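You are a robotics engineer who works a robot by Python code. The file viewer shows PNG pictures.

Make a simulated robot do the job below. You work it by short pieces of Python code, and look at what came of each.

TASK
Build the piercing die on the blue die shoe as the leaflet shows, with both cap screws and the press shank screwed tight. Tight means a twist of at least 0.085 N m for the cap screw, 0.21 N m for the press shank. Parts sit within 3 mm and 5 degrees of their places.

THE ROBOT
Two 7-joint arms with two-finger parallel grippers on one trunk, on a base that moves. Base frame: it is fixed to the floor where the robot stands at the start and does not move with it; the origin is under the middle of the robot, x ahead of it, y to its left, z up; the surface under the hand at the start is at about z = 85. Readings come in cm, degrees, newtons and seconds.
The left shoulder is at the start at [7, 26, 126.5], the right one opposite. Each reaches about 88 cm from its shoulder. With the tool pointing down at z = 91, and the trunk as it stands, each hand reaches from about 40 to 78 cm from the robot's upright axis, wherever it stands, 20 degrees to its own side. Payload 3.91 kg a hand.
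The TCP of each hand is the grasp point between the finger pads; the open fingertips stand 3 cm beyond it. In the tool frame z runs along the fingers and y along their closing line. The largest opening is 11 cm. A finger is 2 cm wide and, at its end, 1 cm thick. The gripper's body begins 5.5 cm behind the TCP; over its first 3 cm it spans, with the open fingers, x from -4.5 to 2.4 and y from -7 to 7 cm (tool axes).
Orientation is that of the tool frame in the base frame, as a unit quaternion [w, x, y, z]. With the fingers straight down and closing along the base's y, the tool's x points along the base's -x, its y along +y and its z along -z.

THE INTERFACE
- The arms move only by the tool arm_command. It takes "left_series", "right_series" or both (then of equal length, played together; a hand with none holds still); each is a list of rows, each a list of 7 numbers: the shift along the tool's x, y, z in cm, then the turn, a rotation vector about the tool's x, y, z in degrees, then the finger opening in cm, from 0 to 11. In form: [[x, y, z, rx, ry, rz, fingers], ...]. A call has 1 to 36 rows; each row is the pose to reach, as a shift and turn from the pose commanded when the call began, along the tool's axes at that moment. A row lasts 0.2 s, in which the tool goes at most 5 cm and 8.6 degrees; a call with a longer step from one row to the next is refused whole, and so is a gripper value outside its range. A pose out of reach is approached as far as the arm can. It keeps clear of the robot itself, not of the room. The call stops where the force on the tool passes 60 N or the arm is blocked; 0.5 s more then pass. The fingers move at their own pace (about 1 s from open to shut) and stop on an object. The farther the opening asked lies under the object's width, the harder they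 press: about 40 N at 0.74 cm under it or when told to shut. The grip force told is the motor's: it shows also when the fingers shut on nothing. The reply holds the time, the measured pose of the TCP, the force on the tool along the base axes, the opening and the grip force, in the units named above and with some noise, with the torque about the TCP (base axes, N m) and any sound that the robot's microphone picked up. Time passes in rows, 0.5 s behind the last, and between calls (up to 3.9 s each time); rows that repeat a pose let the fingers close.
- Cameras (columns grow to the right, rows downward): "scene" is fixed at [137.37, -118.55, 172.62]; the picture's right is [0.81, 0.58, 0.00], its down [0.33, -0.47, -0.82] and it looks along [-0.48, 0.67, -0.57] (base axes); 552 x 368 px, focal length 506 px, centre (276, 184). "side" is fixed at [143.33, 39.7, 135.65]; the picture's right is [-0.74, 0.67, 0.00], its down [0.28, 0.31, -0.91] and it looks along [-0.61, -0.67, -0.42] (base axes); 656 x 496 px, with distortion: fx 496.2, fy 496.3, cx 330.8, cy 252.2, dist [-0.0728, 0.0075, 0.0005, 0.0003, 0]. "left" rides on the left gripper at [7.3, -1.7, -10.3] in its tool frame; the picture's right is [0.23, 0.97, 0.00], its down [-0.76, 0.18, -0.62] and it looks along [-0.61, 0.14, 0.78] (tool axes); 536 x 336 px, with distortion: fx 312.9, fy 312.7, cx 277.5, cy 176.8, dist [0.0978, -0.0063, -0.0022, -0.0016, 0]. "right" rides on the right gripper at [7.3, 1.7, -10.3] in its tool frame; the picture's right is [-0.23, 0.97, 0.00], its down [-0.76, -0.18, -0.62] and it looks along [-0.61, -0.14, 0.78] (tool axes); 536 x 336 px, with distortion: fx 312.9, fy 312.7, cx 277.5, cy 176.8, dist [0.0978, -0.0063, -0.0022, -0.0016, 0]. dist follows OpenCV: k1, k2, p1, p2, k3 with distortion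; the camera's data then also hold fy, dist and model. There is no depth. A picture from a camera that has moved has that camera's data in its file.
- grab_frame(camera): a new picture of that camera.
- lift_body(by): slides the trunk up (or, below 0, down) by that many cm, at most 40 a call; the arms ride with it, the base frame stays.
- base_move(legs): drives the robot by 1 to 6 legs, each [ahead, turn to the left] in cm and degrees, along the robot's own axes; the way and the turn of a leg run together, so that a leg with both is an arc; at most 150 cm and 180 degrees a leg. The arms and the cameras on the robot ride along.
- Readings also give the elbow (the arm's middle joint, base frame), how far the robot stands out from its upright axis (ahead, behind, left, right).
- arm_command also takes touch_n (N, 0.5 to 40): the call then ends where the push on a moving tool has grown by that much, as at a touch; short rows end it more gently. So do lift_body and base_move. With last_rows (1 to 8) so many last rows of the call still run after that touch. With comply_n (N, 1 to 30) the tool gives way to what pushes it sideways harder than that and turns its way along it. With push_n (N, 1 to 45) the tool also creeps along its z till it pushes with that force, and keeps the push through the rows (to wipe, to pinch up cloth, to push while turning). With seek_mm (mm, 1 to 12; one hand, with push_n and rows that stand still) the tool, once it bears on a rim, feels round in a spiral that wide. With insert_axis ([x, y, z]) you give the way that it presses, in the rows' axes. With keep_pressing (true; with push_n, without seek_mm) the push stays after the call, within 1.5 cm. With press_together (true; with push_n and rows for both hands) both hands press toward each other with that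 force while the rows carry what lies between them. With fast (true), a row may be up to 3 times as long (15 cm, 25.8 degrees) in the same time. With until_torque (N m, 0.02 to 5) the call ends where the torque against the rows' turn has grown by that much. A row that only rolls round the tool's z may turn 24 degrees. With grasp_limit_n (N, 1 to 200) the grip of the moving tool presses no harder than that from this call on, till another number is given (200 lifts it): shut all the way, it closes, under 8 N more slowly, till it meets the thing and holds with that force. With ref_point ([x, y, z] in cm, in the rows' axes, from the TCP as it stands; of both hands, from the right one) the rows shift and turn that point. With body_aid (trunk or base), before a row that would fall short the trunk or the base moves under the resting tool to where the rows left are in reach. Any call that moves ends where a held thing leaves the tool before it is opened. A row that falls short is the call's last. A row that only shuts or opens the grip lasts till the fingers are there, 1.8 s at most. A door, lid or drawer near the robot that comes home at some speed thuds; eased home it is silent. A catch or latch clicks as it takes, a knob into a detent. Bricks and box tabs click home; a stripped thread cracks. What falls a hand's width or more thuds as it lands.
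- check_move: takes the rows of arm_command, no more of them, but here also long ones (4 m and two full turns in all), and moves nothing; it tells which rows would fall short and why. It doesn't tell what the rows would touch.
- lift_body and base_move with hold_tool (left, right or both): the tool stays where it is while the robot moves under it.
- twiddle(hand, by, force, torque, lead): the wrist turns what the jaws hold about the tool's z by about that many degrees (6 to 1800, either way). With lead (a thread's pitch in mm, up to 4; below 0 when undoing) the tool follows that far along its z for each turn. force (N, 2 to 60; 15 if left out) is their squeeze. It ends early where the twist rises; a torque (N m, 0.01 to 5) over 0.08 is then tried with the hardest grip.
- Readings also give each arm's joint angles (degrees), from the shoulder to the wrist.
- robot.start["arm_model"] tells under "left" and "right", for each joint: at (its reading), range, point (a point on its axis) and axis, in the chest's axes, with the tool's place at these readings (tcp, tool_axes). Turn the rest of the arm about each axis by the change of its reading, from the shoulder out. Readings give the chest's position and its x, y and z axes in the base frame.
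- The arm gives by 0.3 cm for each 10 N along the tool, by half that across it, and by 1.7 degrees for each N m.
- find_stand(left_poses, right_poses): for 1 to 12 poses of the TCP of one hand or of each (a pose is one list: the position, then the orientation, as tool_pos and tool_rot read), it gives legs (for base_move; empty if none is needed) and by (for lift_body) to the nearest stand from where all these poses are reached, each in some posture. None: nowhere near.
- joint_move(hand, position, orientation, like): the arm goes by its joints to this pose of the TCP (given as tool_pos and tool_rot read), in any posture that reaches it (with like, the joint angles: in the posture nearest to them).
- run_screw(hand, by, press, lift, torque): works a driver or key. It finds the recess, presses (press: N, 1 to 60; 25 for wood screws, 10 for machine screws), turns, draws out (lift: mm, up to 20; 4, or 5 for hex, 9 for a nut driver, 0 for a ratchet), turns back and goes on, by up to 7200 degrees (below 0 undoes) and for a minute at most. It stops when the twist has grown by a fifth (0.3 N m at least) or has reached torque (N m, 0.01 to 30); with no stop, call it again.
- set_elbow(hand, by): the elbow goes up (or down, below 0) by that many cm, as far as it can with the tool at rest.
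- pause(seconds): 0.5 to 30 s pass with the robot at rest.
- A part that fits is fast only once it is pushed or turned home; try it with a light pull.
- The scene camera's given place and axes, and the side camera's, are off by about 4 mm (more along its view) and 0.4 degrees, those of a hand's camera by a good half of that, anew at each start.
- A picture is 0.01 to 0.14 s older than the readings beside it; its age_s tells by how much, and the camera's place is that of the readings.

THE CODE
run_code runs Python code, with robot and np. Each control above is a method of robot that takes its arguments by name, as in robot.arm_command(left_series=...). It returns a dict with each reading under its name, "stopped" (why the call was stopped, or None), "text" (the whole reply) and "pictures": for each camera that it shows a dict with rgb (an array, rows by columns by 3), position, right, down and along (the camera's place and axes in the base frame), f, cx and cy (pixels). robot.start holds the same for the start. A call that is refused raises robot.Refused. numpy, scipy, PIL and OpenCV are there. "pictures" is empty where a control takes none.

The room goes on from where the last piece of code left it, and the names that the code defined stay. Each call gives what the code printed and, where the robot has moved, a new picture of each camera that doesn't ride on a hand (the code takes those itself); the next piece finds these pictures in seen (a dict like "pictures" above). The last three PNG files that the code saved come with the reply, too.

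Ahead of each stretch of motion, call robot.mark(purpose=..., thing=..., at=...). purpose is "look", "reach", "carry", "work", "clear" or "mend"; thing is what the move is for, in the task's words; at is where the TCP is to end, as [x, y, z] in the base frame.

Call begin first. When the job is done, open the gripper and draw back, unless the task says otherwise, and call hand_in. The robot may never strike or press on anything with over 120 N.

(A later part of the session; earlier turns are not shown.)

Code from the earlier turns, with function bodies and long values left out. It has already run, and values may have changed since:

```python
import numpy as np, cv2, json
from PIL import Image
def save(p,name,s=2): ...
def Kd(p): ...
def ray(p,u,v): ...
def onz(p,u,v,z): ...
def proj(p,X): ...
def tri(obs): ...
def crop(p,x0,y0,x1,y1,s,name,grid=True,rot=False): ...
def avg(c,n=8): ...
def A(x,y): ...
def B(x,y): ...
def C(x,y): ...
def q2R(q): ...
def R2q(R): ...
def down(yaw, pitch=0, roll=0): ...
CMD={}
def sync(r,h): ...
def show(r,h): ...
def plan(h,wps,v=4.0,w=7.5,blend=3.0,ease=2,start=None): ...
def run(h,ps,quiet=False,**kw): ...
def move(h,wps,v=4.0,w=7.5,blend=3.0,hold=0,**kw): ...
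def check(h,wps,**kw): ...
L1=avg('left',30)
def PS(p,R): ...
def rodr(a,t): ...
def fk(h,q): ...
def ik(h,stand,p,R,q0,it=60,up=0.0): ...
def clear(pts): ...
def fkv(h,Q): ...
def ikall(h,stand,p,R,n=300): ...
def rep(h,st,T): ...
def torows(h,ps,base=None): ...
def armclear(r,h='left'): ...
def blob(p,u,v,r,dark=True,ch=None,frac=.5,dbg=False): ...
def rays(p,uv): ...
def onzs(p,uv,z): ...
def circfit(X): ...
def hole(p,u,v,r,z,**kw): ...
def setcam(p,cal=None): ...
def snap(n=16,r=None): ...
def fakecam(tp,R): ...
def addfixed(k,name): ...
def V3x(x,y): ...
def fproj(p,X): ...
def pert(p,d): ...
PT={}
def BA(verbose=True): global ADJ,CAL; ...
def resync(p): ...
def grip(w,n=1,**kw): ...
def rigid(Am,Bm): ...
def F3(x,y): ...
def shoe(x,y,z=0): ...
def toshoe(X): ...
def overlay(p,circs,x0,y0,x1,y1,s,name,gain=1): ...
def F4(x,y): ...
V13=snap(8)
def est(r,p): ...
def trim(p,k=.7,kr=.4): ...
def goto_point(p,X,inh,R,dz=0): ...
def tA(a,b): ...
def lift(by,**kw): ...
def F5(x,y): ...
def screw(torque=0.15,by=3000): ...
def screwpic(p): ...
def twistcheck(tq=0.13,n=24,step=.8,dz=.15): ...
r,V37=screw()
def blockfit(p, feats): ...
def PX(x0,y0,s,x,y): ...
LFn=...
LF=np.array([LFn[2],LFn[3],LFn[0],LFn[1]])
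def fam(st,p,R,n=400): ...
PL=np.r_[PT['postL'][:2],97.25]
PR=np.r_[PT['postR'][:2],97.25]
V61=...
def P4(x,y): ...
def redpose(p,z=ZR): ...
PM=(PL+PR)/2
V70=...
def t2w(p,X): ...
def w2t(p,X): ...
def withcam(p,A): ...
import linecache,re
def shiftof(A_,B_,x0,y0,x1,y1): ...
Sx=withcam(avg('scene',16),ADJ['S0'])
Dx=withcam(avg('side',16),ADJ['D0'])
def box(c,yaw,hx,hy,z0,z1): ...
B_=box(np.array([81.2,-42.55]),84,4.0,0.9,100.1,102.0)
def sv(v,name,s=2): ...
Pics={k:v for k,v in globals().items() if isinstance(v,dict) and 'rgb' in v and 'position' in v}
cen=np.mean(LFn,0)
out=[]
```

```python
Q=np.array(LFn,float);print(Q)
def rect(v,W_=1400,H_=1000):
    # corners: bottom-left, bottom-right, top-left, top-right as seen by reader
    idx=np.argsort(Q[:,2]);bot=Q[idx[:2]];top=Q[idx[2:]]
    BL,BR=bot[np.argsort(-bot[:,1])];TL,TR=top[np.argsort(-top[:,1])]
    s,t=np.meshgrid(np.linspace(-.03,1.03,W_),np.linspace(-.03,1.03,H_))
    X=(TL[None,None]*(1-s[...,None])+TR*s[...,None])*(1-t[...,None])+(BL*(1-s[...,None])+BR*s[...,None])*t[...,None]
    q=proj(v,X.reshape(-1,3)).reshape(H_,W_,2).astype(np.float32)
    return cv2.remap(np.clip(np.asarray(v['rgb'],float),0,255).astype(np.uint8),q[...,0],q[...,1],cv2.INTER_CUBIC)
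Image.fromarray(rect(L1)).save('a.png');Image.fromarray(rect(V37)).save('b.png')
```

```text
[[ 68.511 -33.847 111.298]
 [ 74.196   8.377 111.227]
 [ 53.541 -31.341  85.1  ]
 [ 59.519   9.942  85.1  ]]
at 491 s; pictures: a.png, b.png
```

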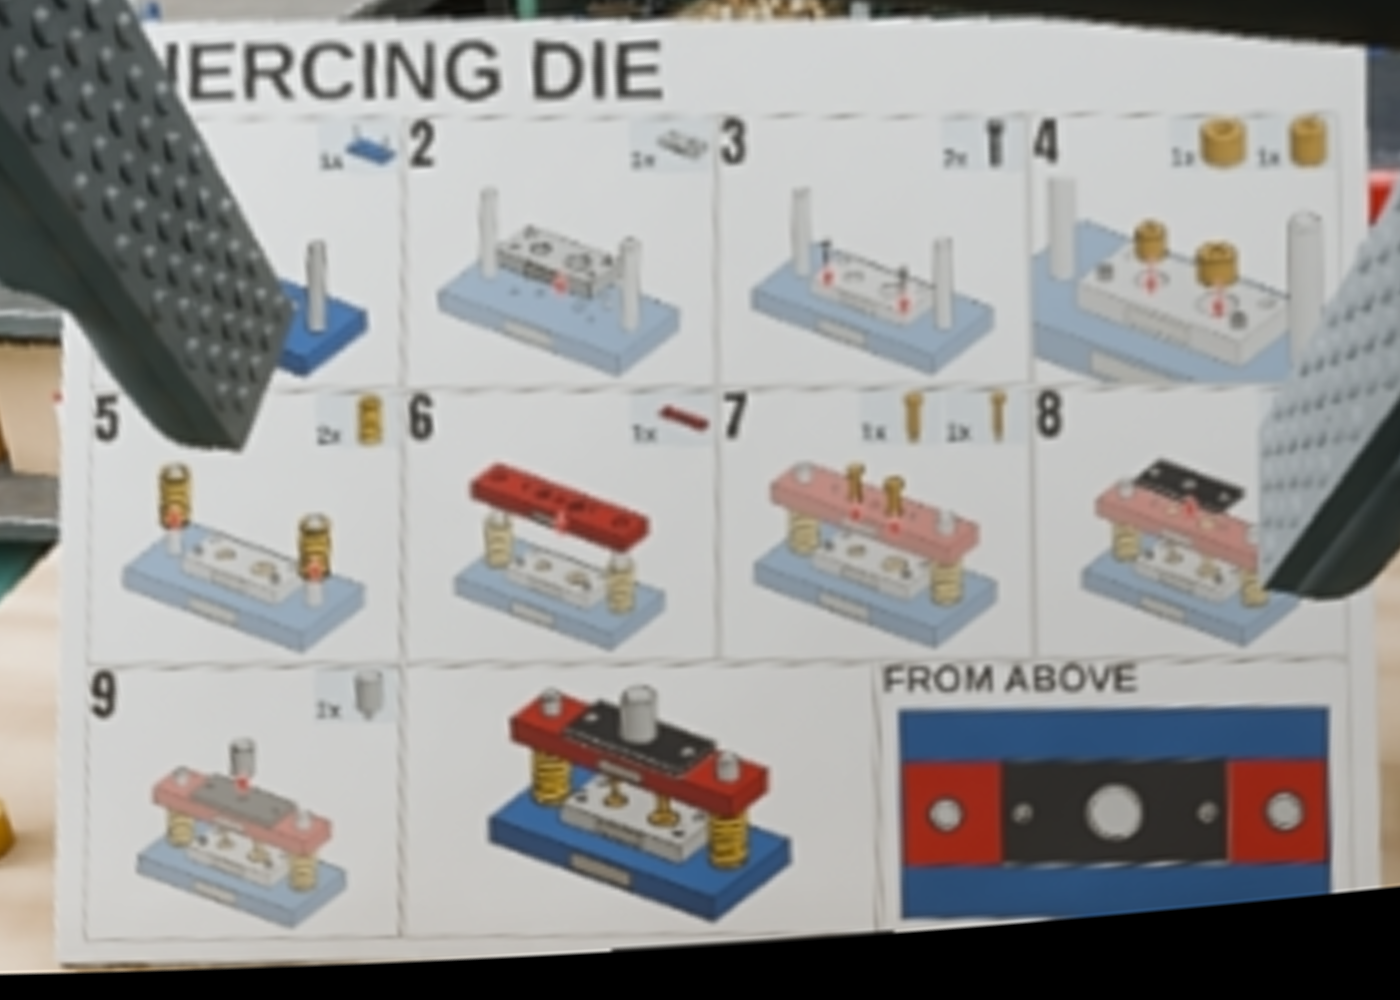

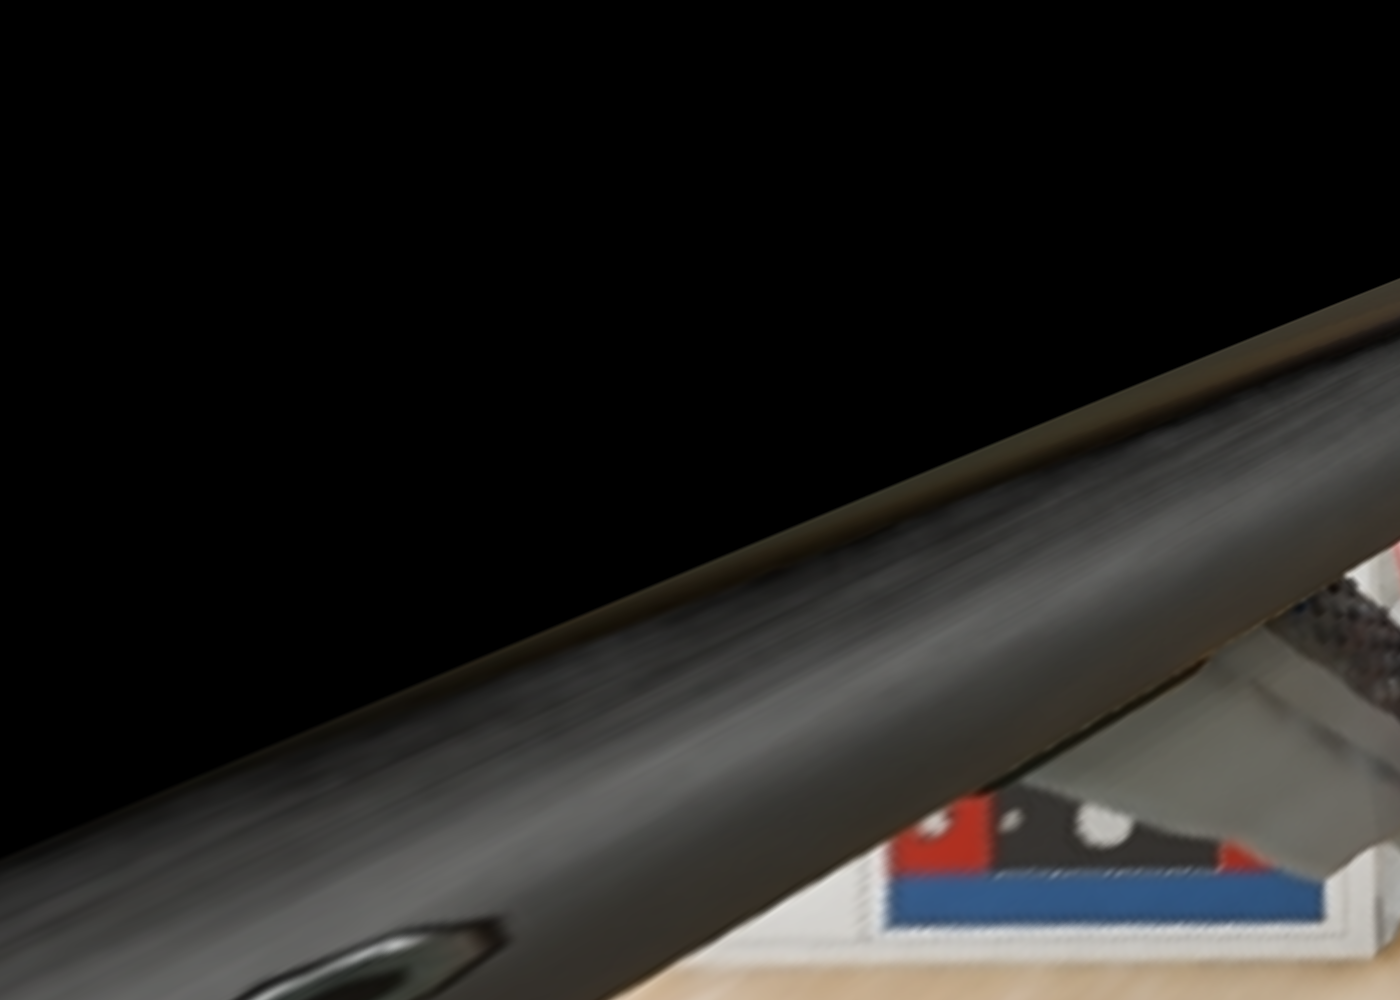

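```python
from scipy.spatial import cKDTree
def gridbox(lo,hi,st=0.5):
    ax=[np.linspace(a,b,max(2,int((b-a)/st)+1)) for a,b in zip(lo,hi)]
    G=np.array(np.meshgrid(*ax,indexing='ij')).reshape(3,-1).T
    m=np.zeros(len(G),bool)
    for i in range(3): m|=(G[:,i]==lo[i])|(G[:,i]==hi[i])
    return G[m]
camR=np.array([[0.23,0.97,0],[-0.76,0.18,-0.62],[-0.61,0.14,0.78]])
GB=np.vstack([gridbox([-4.5,-7,-8.5],[2.4,7,-5.5]),gridbox([-4.5,-6,-12],[3.2,6,-8.5]),gridbox([-2.3,-2.3,-3.5],[2.3,2.3,0.3])@camR+[7.3,-1.7,-10.3],
   np.array([[5*np.cos(t),5*np.sin(t),z] for t in np.linspace(0,6.28,30) for z in np.arange(-32,-12,1.)])])
def fingers(g): return np.vstack([gridbox([-1,g/2,0],[1,g/2+1,3.1],.4),gridbox([-1,-g/2-1,0],[1,-g/2,3.1],.4),gridbox([-1,g/2,-5.5],[1,g/2+1.7,0.8]),gridbox([-1,-g/2-1.7,-5.5],[1,-g/2,0.8])])
def wbox(c,yaw,hx,hy,z0,z1): return gridbox([-hx,-hy,z0],[hx,hy,z1],.3)@rodr([0,0,1],np.radians(yaw)).T+[c[0],c[1],0]
def wcyl(c,d,z0,z1): return np.array([[c[0]+d/2*np.cos(t),c[1]+d/2*np.sin(t),z] for t in np.linspace(0,6.28,20) for z in np.linspace(z0,z1,12)])
s_,t_=np.meshgrid(np.linspace(0,1,60),np.linspace(0,1,40))
OB=dict(key=np.vstack([wbox([81.2,-42.55],84,4,.9,100.1,102),wcyl([81.2,-42.55],.5,90,100)]),blk=wbox([81.23,-42.55],84,1.6,1.6,86.6,90.5),
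 leaf=((Q[0]*(1-s_[...,None])+Q[1]*s_[...,None])*(1-t_[...,None])+(Q[2]*(1-s_[...,None])+Q[3]*s_[...,None])*t_[...,None]).reshape(-1,3),
 posts=np.vstack([wcyl(PL,1.6,95,97.25),wcyl(PR,1.9,95,97.25)]),holder=wbox(PM,78.17,11,2.68,93.4,95.45),
 pS=wcyl(PT['pS'],1.57,86.6,90.7),pL=wcyl(PT['pL'],1.9,86.6,90.7),shank=wcyl(PT['shank'],2.7,86.6,90.8))
OT={k:cKDTree(v) for k,v in OB.items()}
def gclear(ps,keys=None):
    out={}
    for i,(p,R,g) in enumerate(ps):
        X=R.apply(np.vstack([GB,fingers(g)]))+p
        for k in (keys or OT):
            d=OT[k].query(X,distance_upper_bound=15)[0].min()
            if k not in out or d<out[k][0]: out[k]=(round(float(d),1),i)
    print(out)
def at(X,R,gp): return np.asarray(X,float)-R.apply(gp)
gp=np.array([-0.2,0,2.5])
for nm,psi,pit in [('pS',160,-24),('pS',170,-26),('pL',190,-28),('pL',195,-26),('pL',185,-30)]:
    R=down(psi,pit);X=PT[nm]-[0,0,.3]
    print(nm,psi,pit,np.round(at(X,R,gp),1));gclear([(at(X+[0,0,dz],R,gp),R,3.0) for dz in np.arange(0,8)],['key','blk','pS','pL','shank'])
```

```text
pS 160 -24 [ 78.8 -56.9  92.8]
{'key': (3.2, 0), 'blk': (8.1, 0), 'pS': (0.7, 0), 'pL': (0.7, 0), 'shank': (4.7, 0)}
pS 170 -26 [ 78.7 -57.   92.7]
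{'key': (3.6, 0), 'blk': (9.1, 0), 'pS': (0.7, 0), 'pL': (0.9, 1), 'shank': (4.9, 0)}
pL 190 -28 [ 79.1 -53.1  92.7]
{'key': (2.4, 2), 'blk': (6.0, 0), 'pS': (0.9, 0), 'pL': (0.6, 1), 'shank': (1.0, 0)}
pL 195 -26 [ 79.2 -53.1  92.8]
{'key': (2.6, 0), 'blk': (6.0, 0), 'pS': (0.8, 0), 'pL': (0.6, 1), 'shank': (0.9, 0)}
pL 185 -30 [ 79.  -53.   92.7]
{'key': (2.2, 3), 'blk': (6.0, 0), 'pS': (1.0, 1), 'pL': (0.6, 1), 'shank': (1.1, 0)}
at 491 s; pictures: none, as the robot has not moved
```

```python
st=(12.76,-8.64,-69.7,129.28)
cbL=np.r_[PM[:2]+2.39*np.array([np.cos(np.radians(78.17)),np.sin(np.radians(78.17))]),95.45];cbR=np.r_[2*PM[:2]-cbL[:2],95.45]
for nm,X,psi,pit in [('pS',PT['pS']-[0,0,.3],170,-26),('pS up',PT['pS']+[0,0,6],170,-26),('cbL',cbL+[0,0,7],170,-26),('cbL',cbL+[0,0,1.2],170,-26),('pL',PT['pL']-[0,0,.3],192,-28),('pL up',PT['pL']+[0,0,6],192,-28),('cbR',cbR+[0,0,7],192,-28),('cbR',cbR+[0,0,1.2],192,-28)]:
    R=down(psi,pit);print(nm,fam(st,at(X,R,gp),R))
RS=down(170,-26)
pre=at(PT['pS']+[0,0,3.2],RS,gp);print(pre)
c0=CMD['left'][0].copy()
st0=[c0,CMD['left'][1],7.2]
wps=[(np.r_[c0[:2],103],down(256),7.2),([66,-54,103],down(205,-14),4.0),(pre+[-1.5,0,3],down(172,-25),3.0),(pre,RS,3.0)]
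ps=plan('left',wps,v=3.2,w=7,blend=3,start=st0);print(len(ps));gclear(ps)
c=robot.check_move(left_series=torows('left',ps));print(c['text'])
```

```text
pS [([94, 22, -145, 57, -50, 5, 14], 16, [64, -36, 130]), ([69, 30, -62, 44, -75, -49, -30], 7, [66, -31, 118])]
pS up [([102, 23, -145, 63, -54, 6, 14], 20, [64, -35, 134]), ([81, 32, -80, 50, -82, -34, -16], 13, [67, -32, 125])]
cbL [([123, 7, -145, 122, -57, -2, 70], 27, [54, -36, 148]), ([111, 18, -123, 121, -82, -5, 68], 27, [60, -36, 141])]
cbL [([114, 7, -145, 119, -59, -8, 71], 24, [54, -39, 142]), ([102, 18, -124, 117, -82, -13, 68], 24, [61, -37, 136])]
pL [([93, 20, -145, 55, -60, 7, 33], 16, [63, -36, 129]), ([77, 28, -87, 41, -82, -33, 5], 10, [65, -33, 122])]
pL up [([102, 22, -145, 61, -64, 9, 32], 20, [64, -35, 134]), ([91, 28, -112, 53, -82, -13, 18], 17, [66, -33, 129])]
cbR [([119, -1, -145, 102, -61, 17, 81], 32, [49, -39, 146]), ([110, 8, -127, 99, -82, 9, 75], 31, [55, -39, 141])]
cbR [([111, -1, -145, 99, -62, 11, 81], 30, [50, -41, 140]), ([102, 8, -126, 96, -82, 2, 75], 27, [55, -40, 135])]
[ 78.717 -57.032  96.229]
18
{'key': (3.6, 17), 'blk': (10.8, 17), 'leaf': (9.4, 4), 'posts': (7.2, 4), 'holder': (0.9, 0), 'pS': (2.4, 17), 'pL': (2.5, 17), 'shank': (5.9, 17)}
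every row is in reach
at 491 s; pictures: scene, side
```

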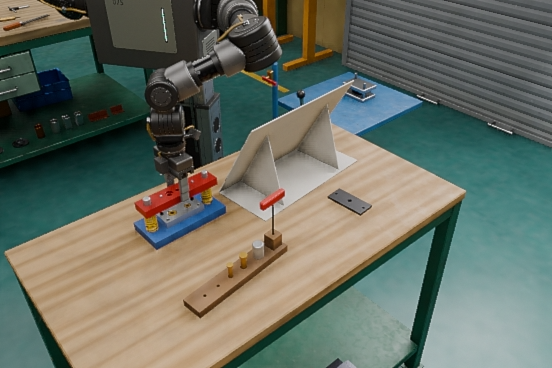

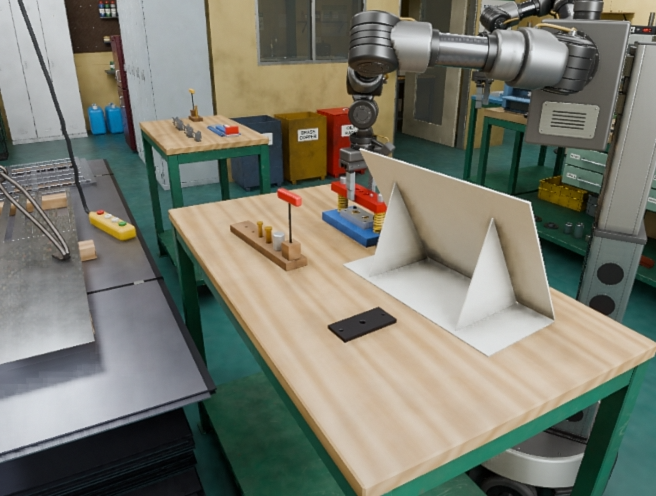

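```python
robot.mark(purpose='clear',thing='punch holder',at=[float(c0[0]),float(c0[1]),103.0])
r=run('left',[(c0+[0,0,-0.1],CMD['left'][1],0.0),(c0+[0,0,-0.1],CMD['left'][1],7.2)])
V75=snap(12)
for box_ in [(290,22,326,60),(262,130,292,166),(240,165,292,208)]: print(shiftof(V70,V75,*box_))
print(r['left_width'])
if r['left_width']>6.8:
    robot.mark(purpose='reach',thing='small punch',at=[float(x) for x in at(PT['pS']-[0,0,.3],RS,gp)])
    r=move('left',wps,v=3.2,w=7,blend=3,hold=2)
    print(armclear(r))
    V76=snap(16)
    overlay(V76,[(PT['pS'],1.57),(PT['pL'],1.9),(np.r_[PT['pS'][:2],86.6],1.2),(np.r_[PT['pL'][:2],86.6],1.5),(PT['shank'],2.7)],130,0,430,230,4,'a.png')
    Sx=withcam(avg('scene',16),ADJ['S0']);Dx=withcam(avg('side',16),ADJ['D0'])
    cs=[(np.r_[PL[:2],95.45],1.65),(np.r_[PR[:2],95.45],1.95),(cbL,1.74),(cbR,2.1)]
    overlay(Sx,cs,120,150,230,240,10,'b.png')
```

```text
left t 491.6 pos [54.01, -47.29, 96.69] yaw -101.6 z [ 0.  0. -1.] F [0.6, -0.3, -0.6] M [0.01, 0.02, -0.01] w 7.19 g 0.1 stopped None
   joints [97.7, 32.9, -115.8, 104.4, -67.5, 1.0, 128.4] elbow [68.11, -31.04, 132.3] chest [12.78, -8.6, 129.3]
    ["left joints allow a turn about the tool's z of: [300.0, -40.0]", 'stops so far: 1']
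tool [ 54.003 -47.332  96.698] spread [0.005 0.044 0.121] cmd [ 53.99 -47.5   96.86] rot err [-0.037 -0.164  0.165]
(array([-1.12,  4.02], dtype=float32), 0.935)
(array([-0.95,  3.24], dtype=float32), 0.99)
(array([-0.97,  2.58], dtype=float32), 0.976)
7.19
left t 495.9 pos [78.72, -56.89, 96.35] yaw 170.2 z [ 0.432 -0.076 -0.899] F [-0.6, -0.3, -0.9] M [0.03, 0.03, -0.05] w 3.0 g 0.1 stopped None
   joints [94.5, 27.0, -127.9, 57.5, -62.7, -4.1, 4.4] elbow [65.72, -33.6, 130.14] chest [12.78, -8.6, 129.26]
    ["left joints allow a turn about the tool's z of: [180.0, -190.0]", 'stops so far: 1']
17.234313690596373
tool [ 78.757 -56.925  96.358] spread [0.094 0.06  0.051] cmd [ 78.717 -57.032  96.229] rot err [-0.068 -0.034  0.17 ]
at 496 s; pictures: scene, side, a.png, b.png
```

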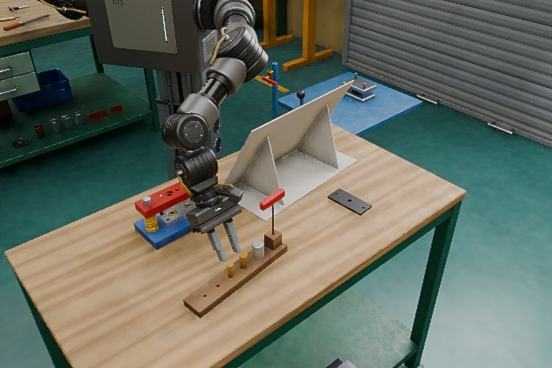

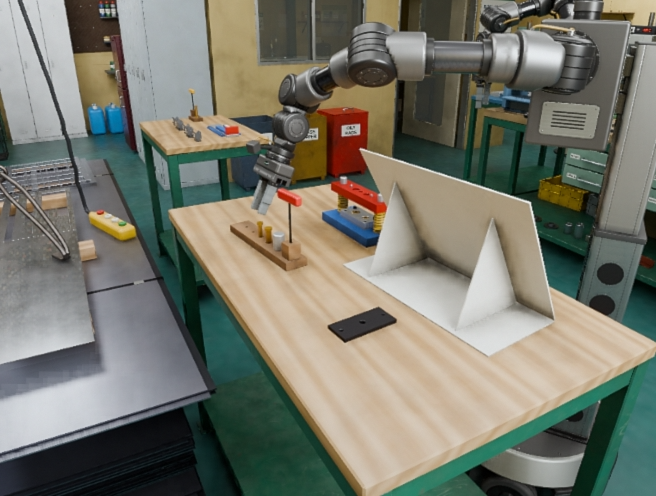

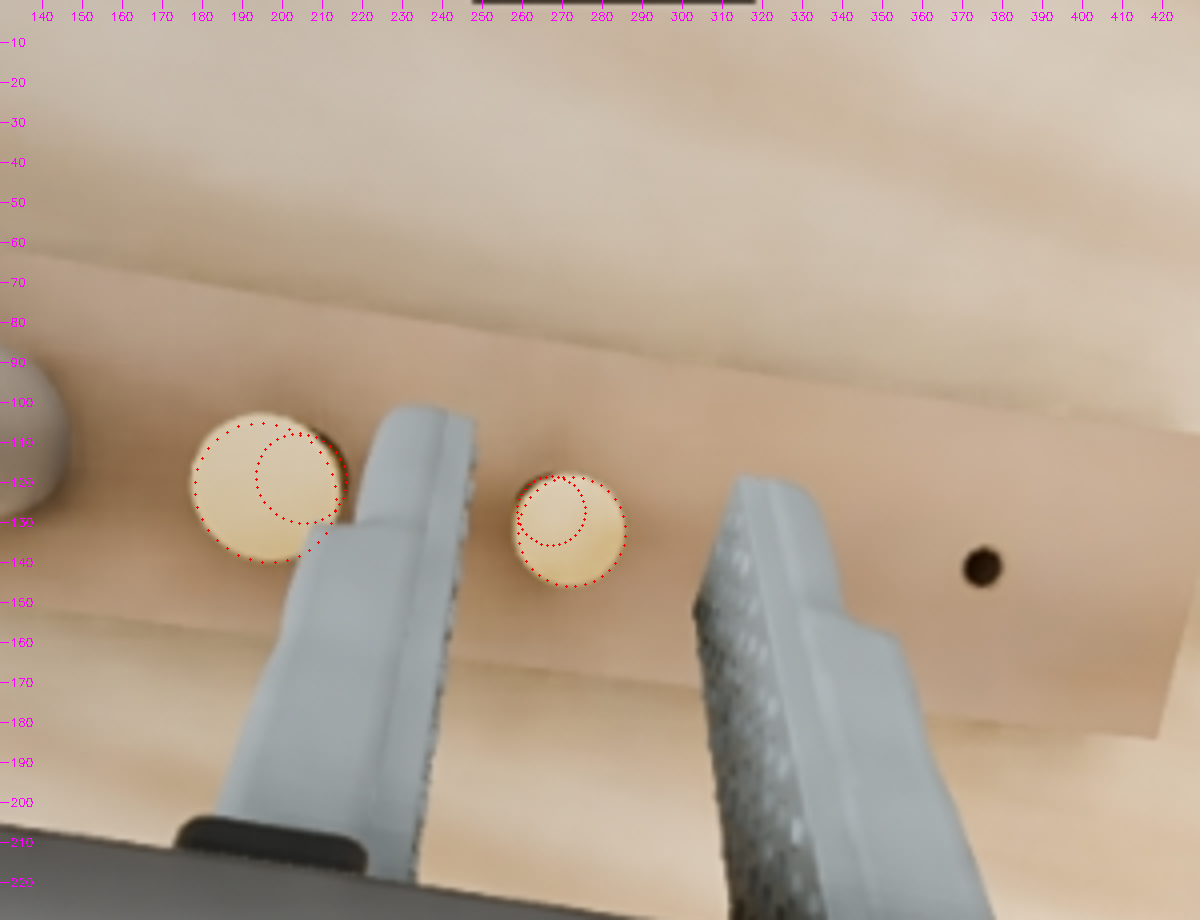

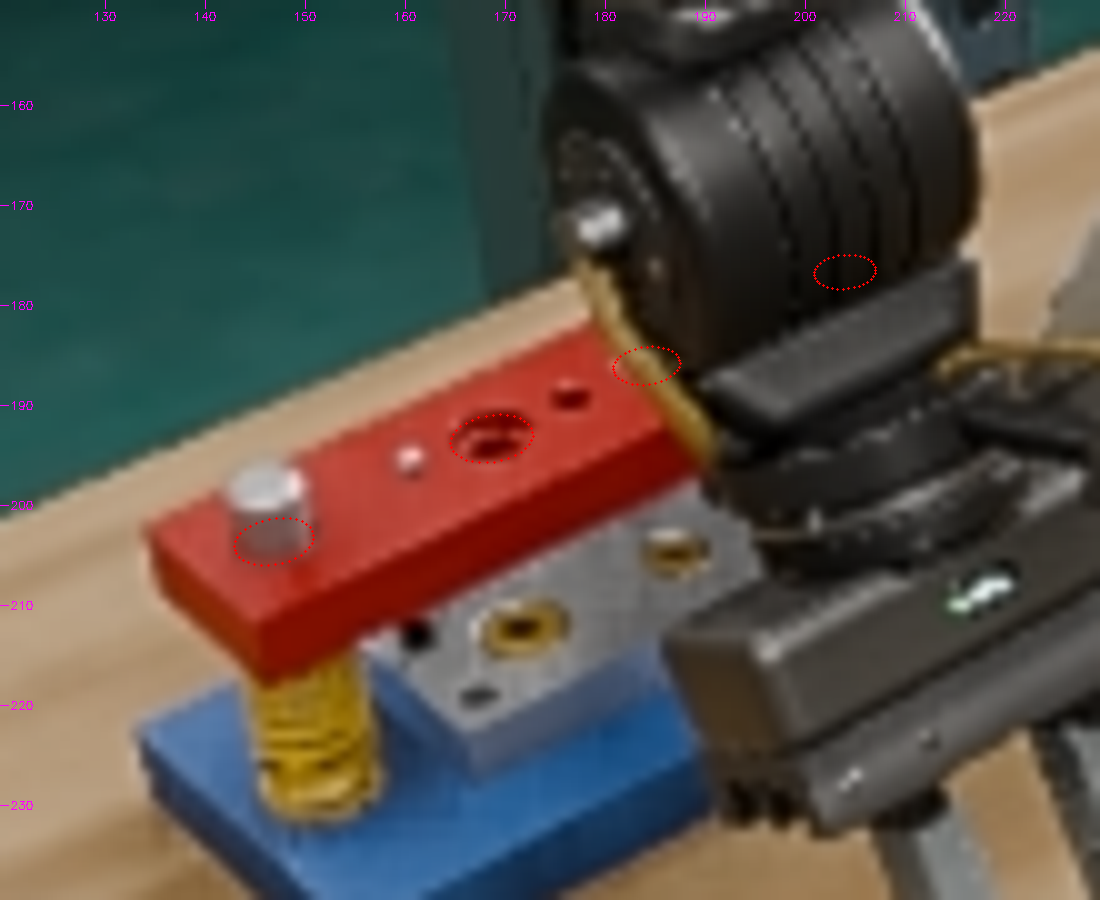

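```python
hS=hole(V76,272,132,14,90.69,dark=False,ch=[.5,.5,0]);print(hS)
hL=hole(V76,196,121,18,90.74,dark=False,ch=[.5,.5,0]);print(hL)
XS=hS[1].copy()
trim(V76,0.7,0.4)
g1=at(XS-[0,0,.3],RS,gp)
r=move('left',[(g1,RS,3.0)],v=0.9,hold=2,touch_n=5)
V77=snap(16)
px=proj(V77,XS)[0]
hS2=hole(V77,*px,17,90.69,dark=False,ch=[.5,.5,0]);print(hS2,w2t(V77,hS2[1]-[0,0,.3]))
overlay(V77,[(XS,1.57),(np.r_[XS[:2],86.6],1.2)],180,50,380,210,6,'a.png')
```

```text
(array([272.   , 132.024]), array([ 79.654, -57.157,  90.69 ]), np.float64(1.576853225288286), np.float64(0.006647990452005645))
(array([195.787, 121.289]), array([ 80.141, -52.886,  90.74 ]), np.float64(1.9473552174032123), np.float64(0.03462644917126417))
left t 498.0 pos [78.72, -57.03, 92.83] yaw 170.2 z [ 0.432 -0.076 -0.899] F [0.4, 0.5, -0.3] M [0.05, -0.01, -0.01] w 3.0 g 0.1 stopped None
   joints [88.7, 26.6, -122.6, 52.4, -62.1, -7.5, 0.7] elbow [65.47, -33.71, 126.6] chest [12.82, -8.56, 129.09]
    ["left joints allow a turn about the tool's z of: [180.0, -360.0]", 'stops so far: 1']
tool [ 78.737 -57.007  92.787] spread [0.049 0.02  0.067] cmd [ 78.752 -56.998  92.725] rot err [-0.131  0.006  0.166]
(array([277.048, 138.947]), array([ 79.624, -57.166,  90.69 ]), np.float64(1.5907082650822044), np.float64(0.005604411706272331)) [-0.242  0.     2.549]
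at 498 s; pictures: scene, side, a.png
```

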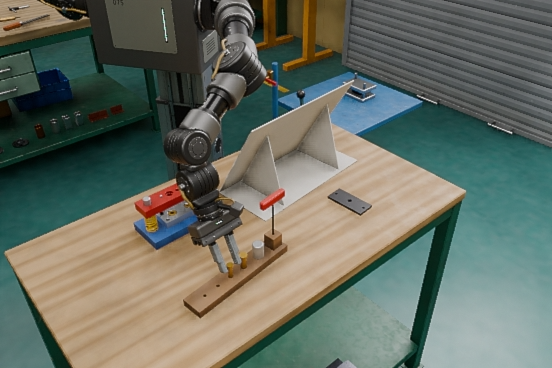

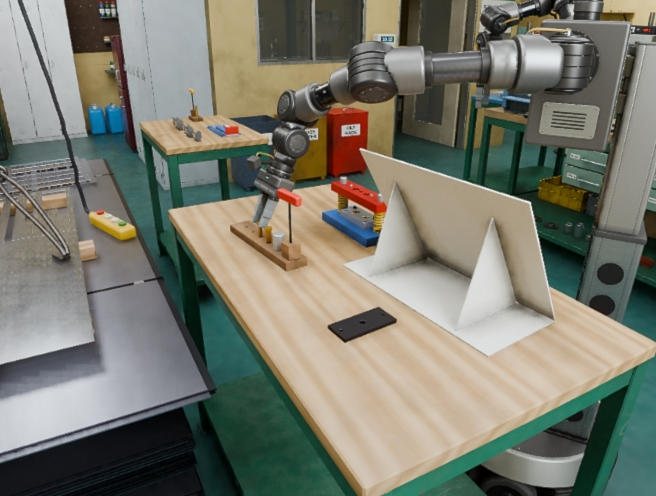

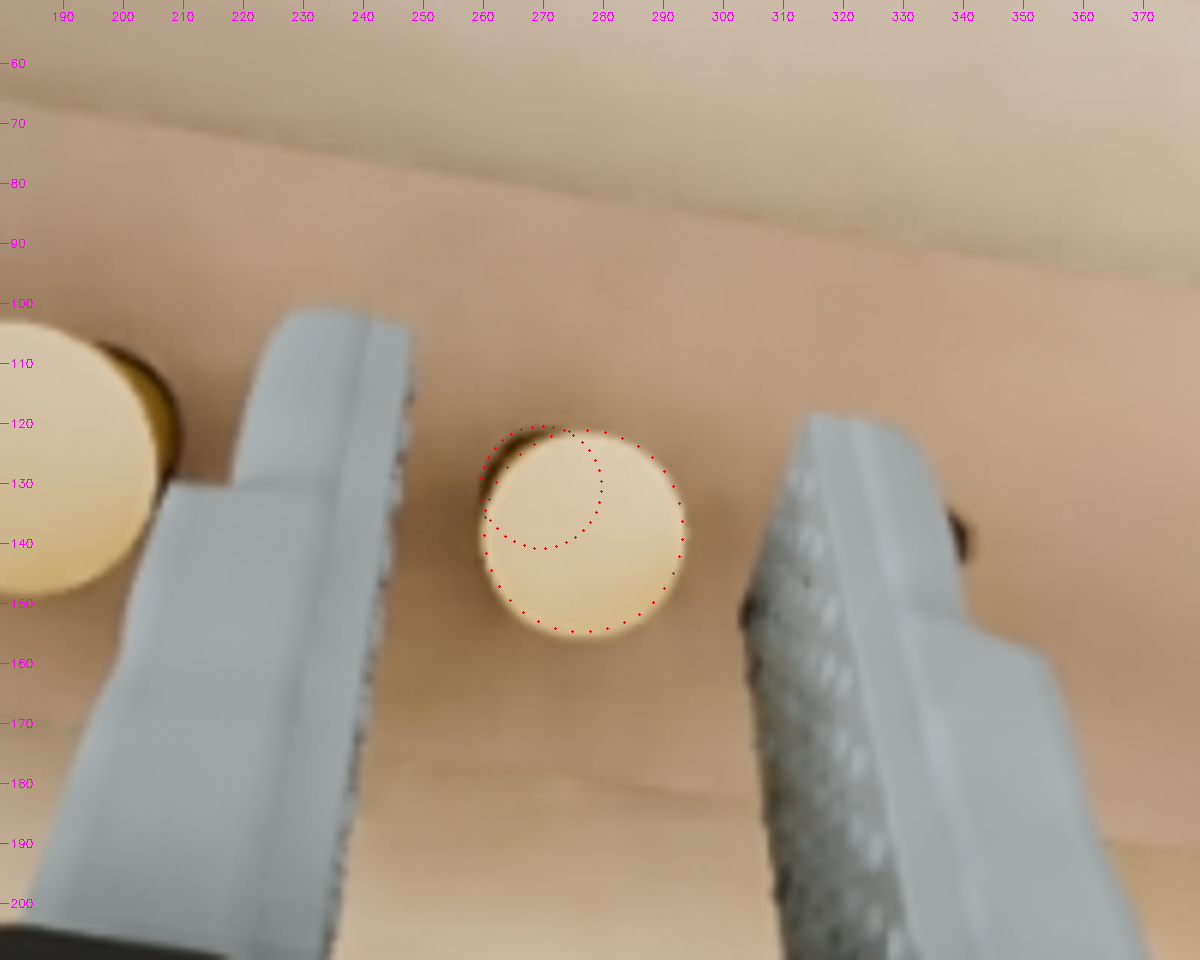

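```python
r=grip(0.9)
V78=snap(16)
hS3=hole(V78,277,139,16.5,90.69,dark=False,ch=[1,0,-1]);print(hS3,w2t(V78,hS3[1]))
crop(V78,200,70,360,200,6,'a.png')
if r['left_grip_force']>12 and r['left_width']>1.2:
    robot.mark(purpose='carry',thing='small punch',at=[float(x) for x in at(cbL+[0,0,1.3],RS,gp)])
    c0=CMD['left'][0].copy()
    r=move('left',[(c0+[0,0,3.5],RS)],v=0.9,hold=0)
    V79=snap(16)
    hS4=hole(V79,277,139,16.5,90.69+V79['tp'][2]-V78['tp'][2],dark=False,ch=[1,0,-1]);print(hS4,w2t(V79,hS4[1]))
    Sx=withcam(avg('scene',24),ADJ['S0']);Dx=withcam(avg('side',24),ADJ['D0'])
    X=hS4[1];cs=[(X-[0,0,d],1.0) for d in (0,2,4,5)]
    overlay(Sx,cs,205,235,265,290,16,'b.png');overlay(Dx,cs,235,195,290,250,16,'c.png')
```

```text
left t 499.8 pos [78.72, -57.06, 92.83] yaw 170.2 z [ 0.432 -0.076 -0.899] F [-0.8, -0.3, 2.8] M [-0.04, 0.03, 0.01] w 1.45 g 24.7 stopped None
   joints [88.6, 26.6, -122.6, 52.2, -62.0, -7.5, 0.6] elbow [65.47, -33.71, 126.6] chest [12.79, -8.56, 129.1]
    ["left joints allow a turn about the tool's z of: [180.0, -360.0]", 'stops so far: 1']
tool [ 78.758 -57.028  92.775] spread [0.034 0.025 0.059] cmd [ 78.752 -56.998  92.725] rot err [-0.147 -0.01   0.175]
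(array([282.954, 138.003]), array([ 79.696, -57.465,  90.69 ]), np.float64(2.632493729978426), np.float64(0.3616137512707038)) [-0.018  0.266  2.312]
left t 501.3 pos [78.74, -57.09, 96.2] yaw 170.2 z [ 0.432 -0.076 -0.899] F [0.5, -0.4, 0.1] M [-0.01, 0.0, 0.0] w 1.45 g 24.3 stopped None
   joints [92.3, 27.9, -121.6, 55.4, -65.5, -7.6, 0.9] elbow [65.79, -33.28, 129.07] chest [12.81, -8.57, 129.09]
    ["left joints allow a turn about the tool's z of: [180.0, -360.0]", 'stops so far: 1']
tool [ 78.743 -57.072  96.169] spread [0.026 0.038 0.04 ] cmd [ 78.752 -56.998  96.225] rot err [-0.13  -0.025  0.149]
(array([283.091, 138.029]), array([ 79.68 , -57.515,  94.084]), np.float64(2.624610378898082), np.float64(0.363443544806253)) [-0.018  0.272  2.312]
at 501 s; pictures: scene, side, a.png, b.png, c.png
```

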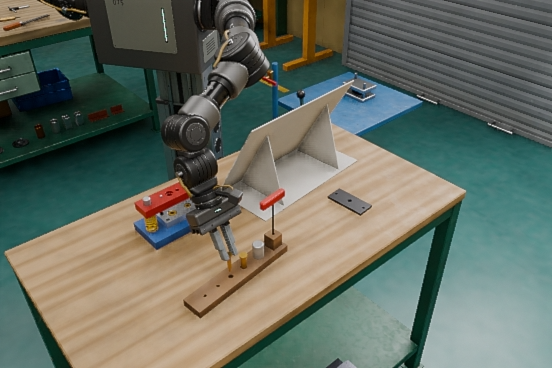

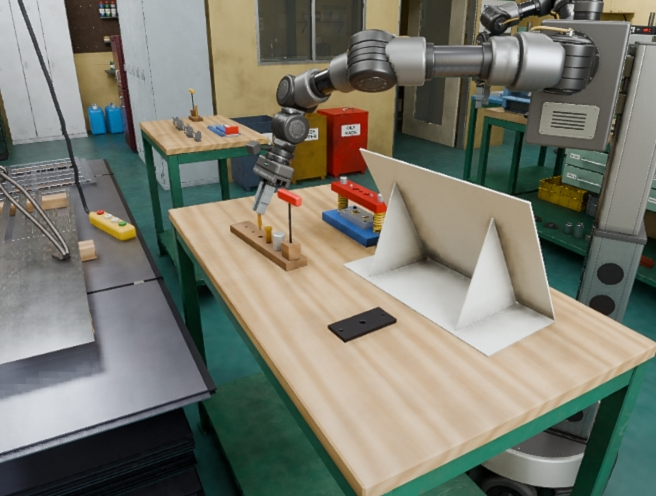

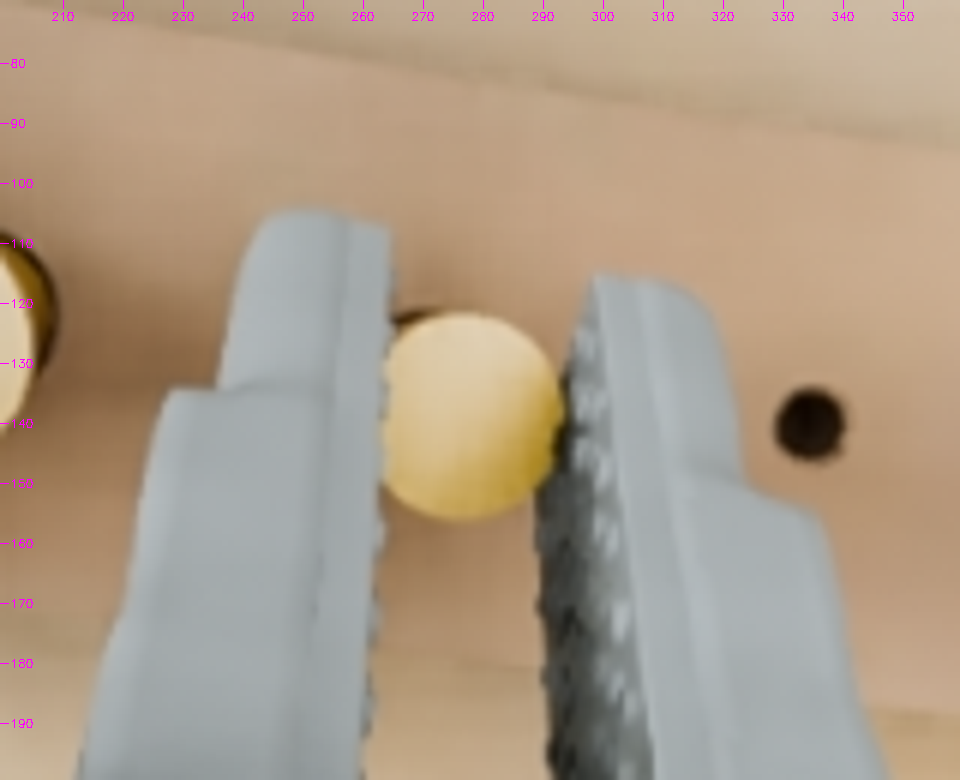

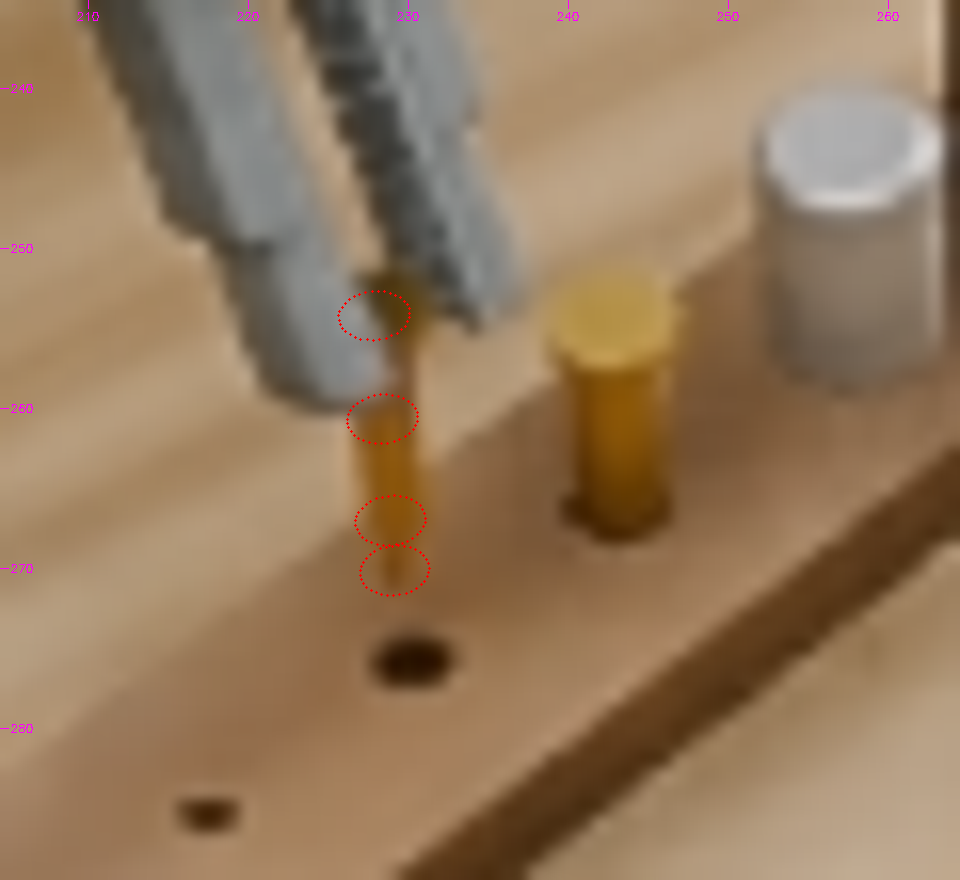

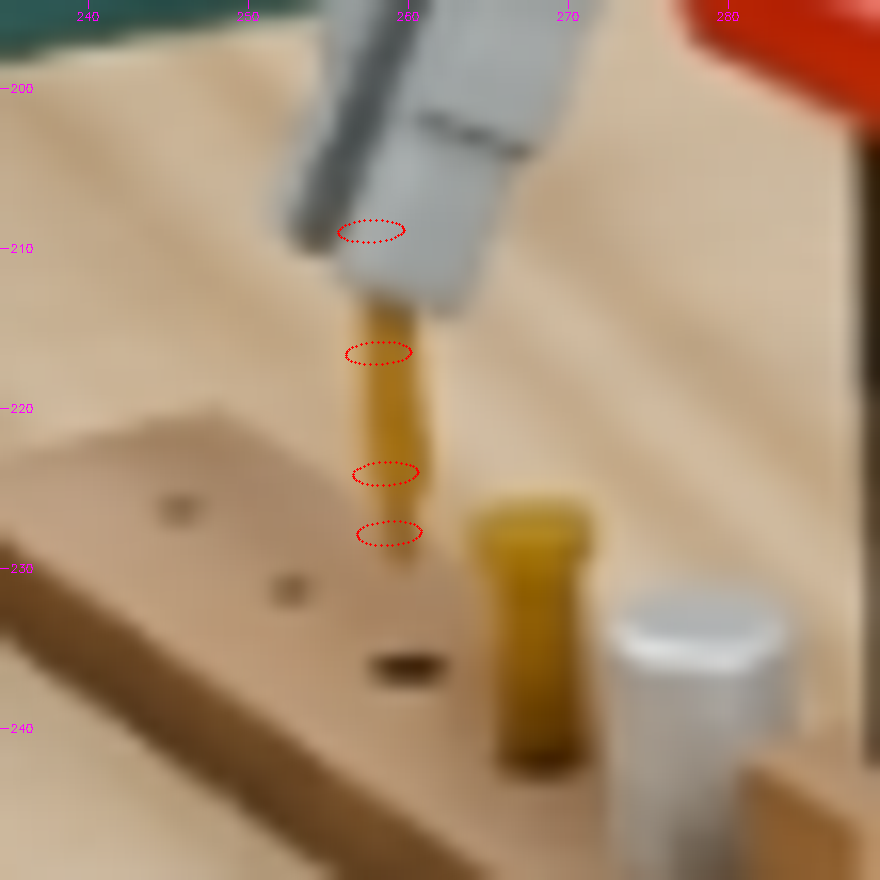

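```python
headS=w2t(V78,onz(V78,277.05,138.95,90.69));print(headS, shiftof(V78,V79,266,128,290,152))
c0=CMD['left'][0].copy()
tg=at(cbL+[0.0,0.05,5.4+0.9],RS,headS);print(tg)
wps=[(c0+[-3,0.5,5],RS),([62,-48.5,tg[2]+1.5],RS),(tg+[0.5,-0.2,0.8],RS),(tg,RS)]
ps=plan('left',wps,v=3,blend=4);gclear(ps,['key','leaf','posts','holder'])
c=check('left',wps,v=3,blend=4)
if 'every row' in c['text']:
    r=move('left',wps,v=3,blend=4,hold=2)
    V80=snap(16)
    hd=t2w(V80,headS);print(hd,toshoe(hd))
    axh=np.array([np.cos(np.radians(78.17)),np.sin(np.radians(78.17)),0]);HC=np.r_[PM[:2],95.45]
    overlay(V80,[(cbL,1.74),(cbR,2.1),(HC,1.03),(HC+4.8*axh+[0,0,.6],.6),(HC-4.8*axh+[0,0,.6],.6),(PL,1.6),(PR,1.9)],100,50,480,220,3,'a.png')
    Sx=withcam(avg('scene',24),ADJ['S0']);Dx=withcam(avg('side',24),ADJ['D0'])
    cs=[(hd-[0,0,5.4],.5),(cbL,1.74)]
    overlay(Sx,cs,155,150,215,205,16,'b.png');overlay(Dx,cs,335,150,390,205,16,'c.png')
```

```text
[-0.105 -0.     2.269] (array([23.17, -3.36], dtype=float32), 0.493)
[ 53.547 -45.077 103.835]
{'key': (3.9, 0), 'leaf': (9.4, 7), 'posts': (5.4, 12), 'holder': (5.2, 12)}
every row is in reach
left t 504.7 pos [53.32, -44.93, 103.8] yaw 170.2 z [ 0.432 -0.076 -0.899] F [-0.1, 0.6, -0.2] M [-0.02, -0.02, 0.03] w 1.45 g 24.3 stopped None
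   joints [114.4, 14.4, -131.0, 121.3, -73.5, -5.2, 69.8] elbow [58.44, -36.43, 143.06] chest [12.74, -8.53, 129.22]
    ["left joints allow a turn about the tool's z of: [240.0, -100.0]", 'stops so far: 1']
tool [ 53.324 -44.913 103.778] spread [0.012 0.022 0.026] cmd [ 53.547 -45.077 103.835] rot err [-0.13  -0.018  0.156]
[ 54.212 -45.072 101.693] [[-0.231  2.504 14.253]]
at 505 s; pictures: scene, side, a.png, b.png, c.png
```

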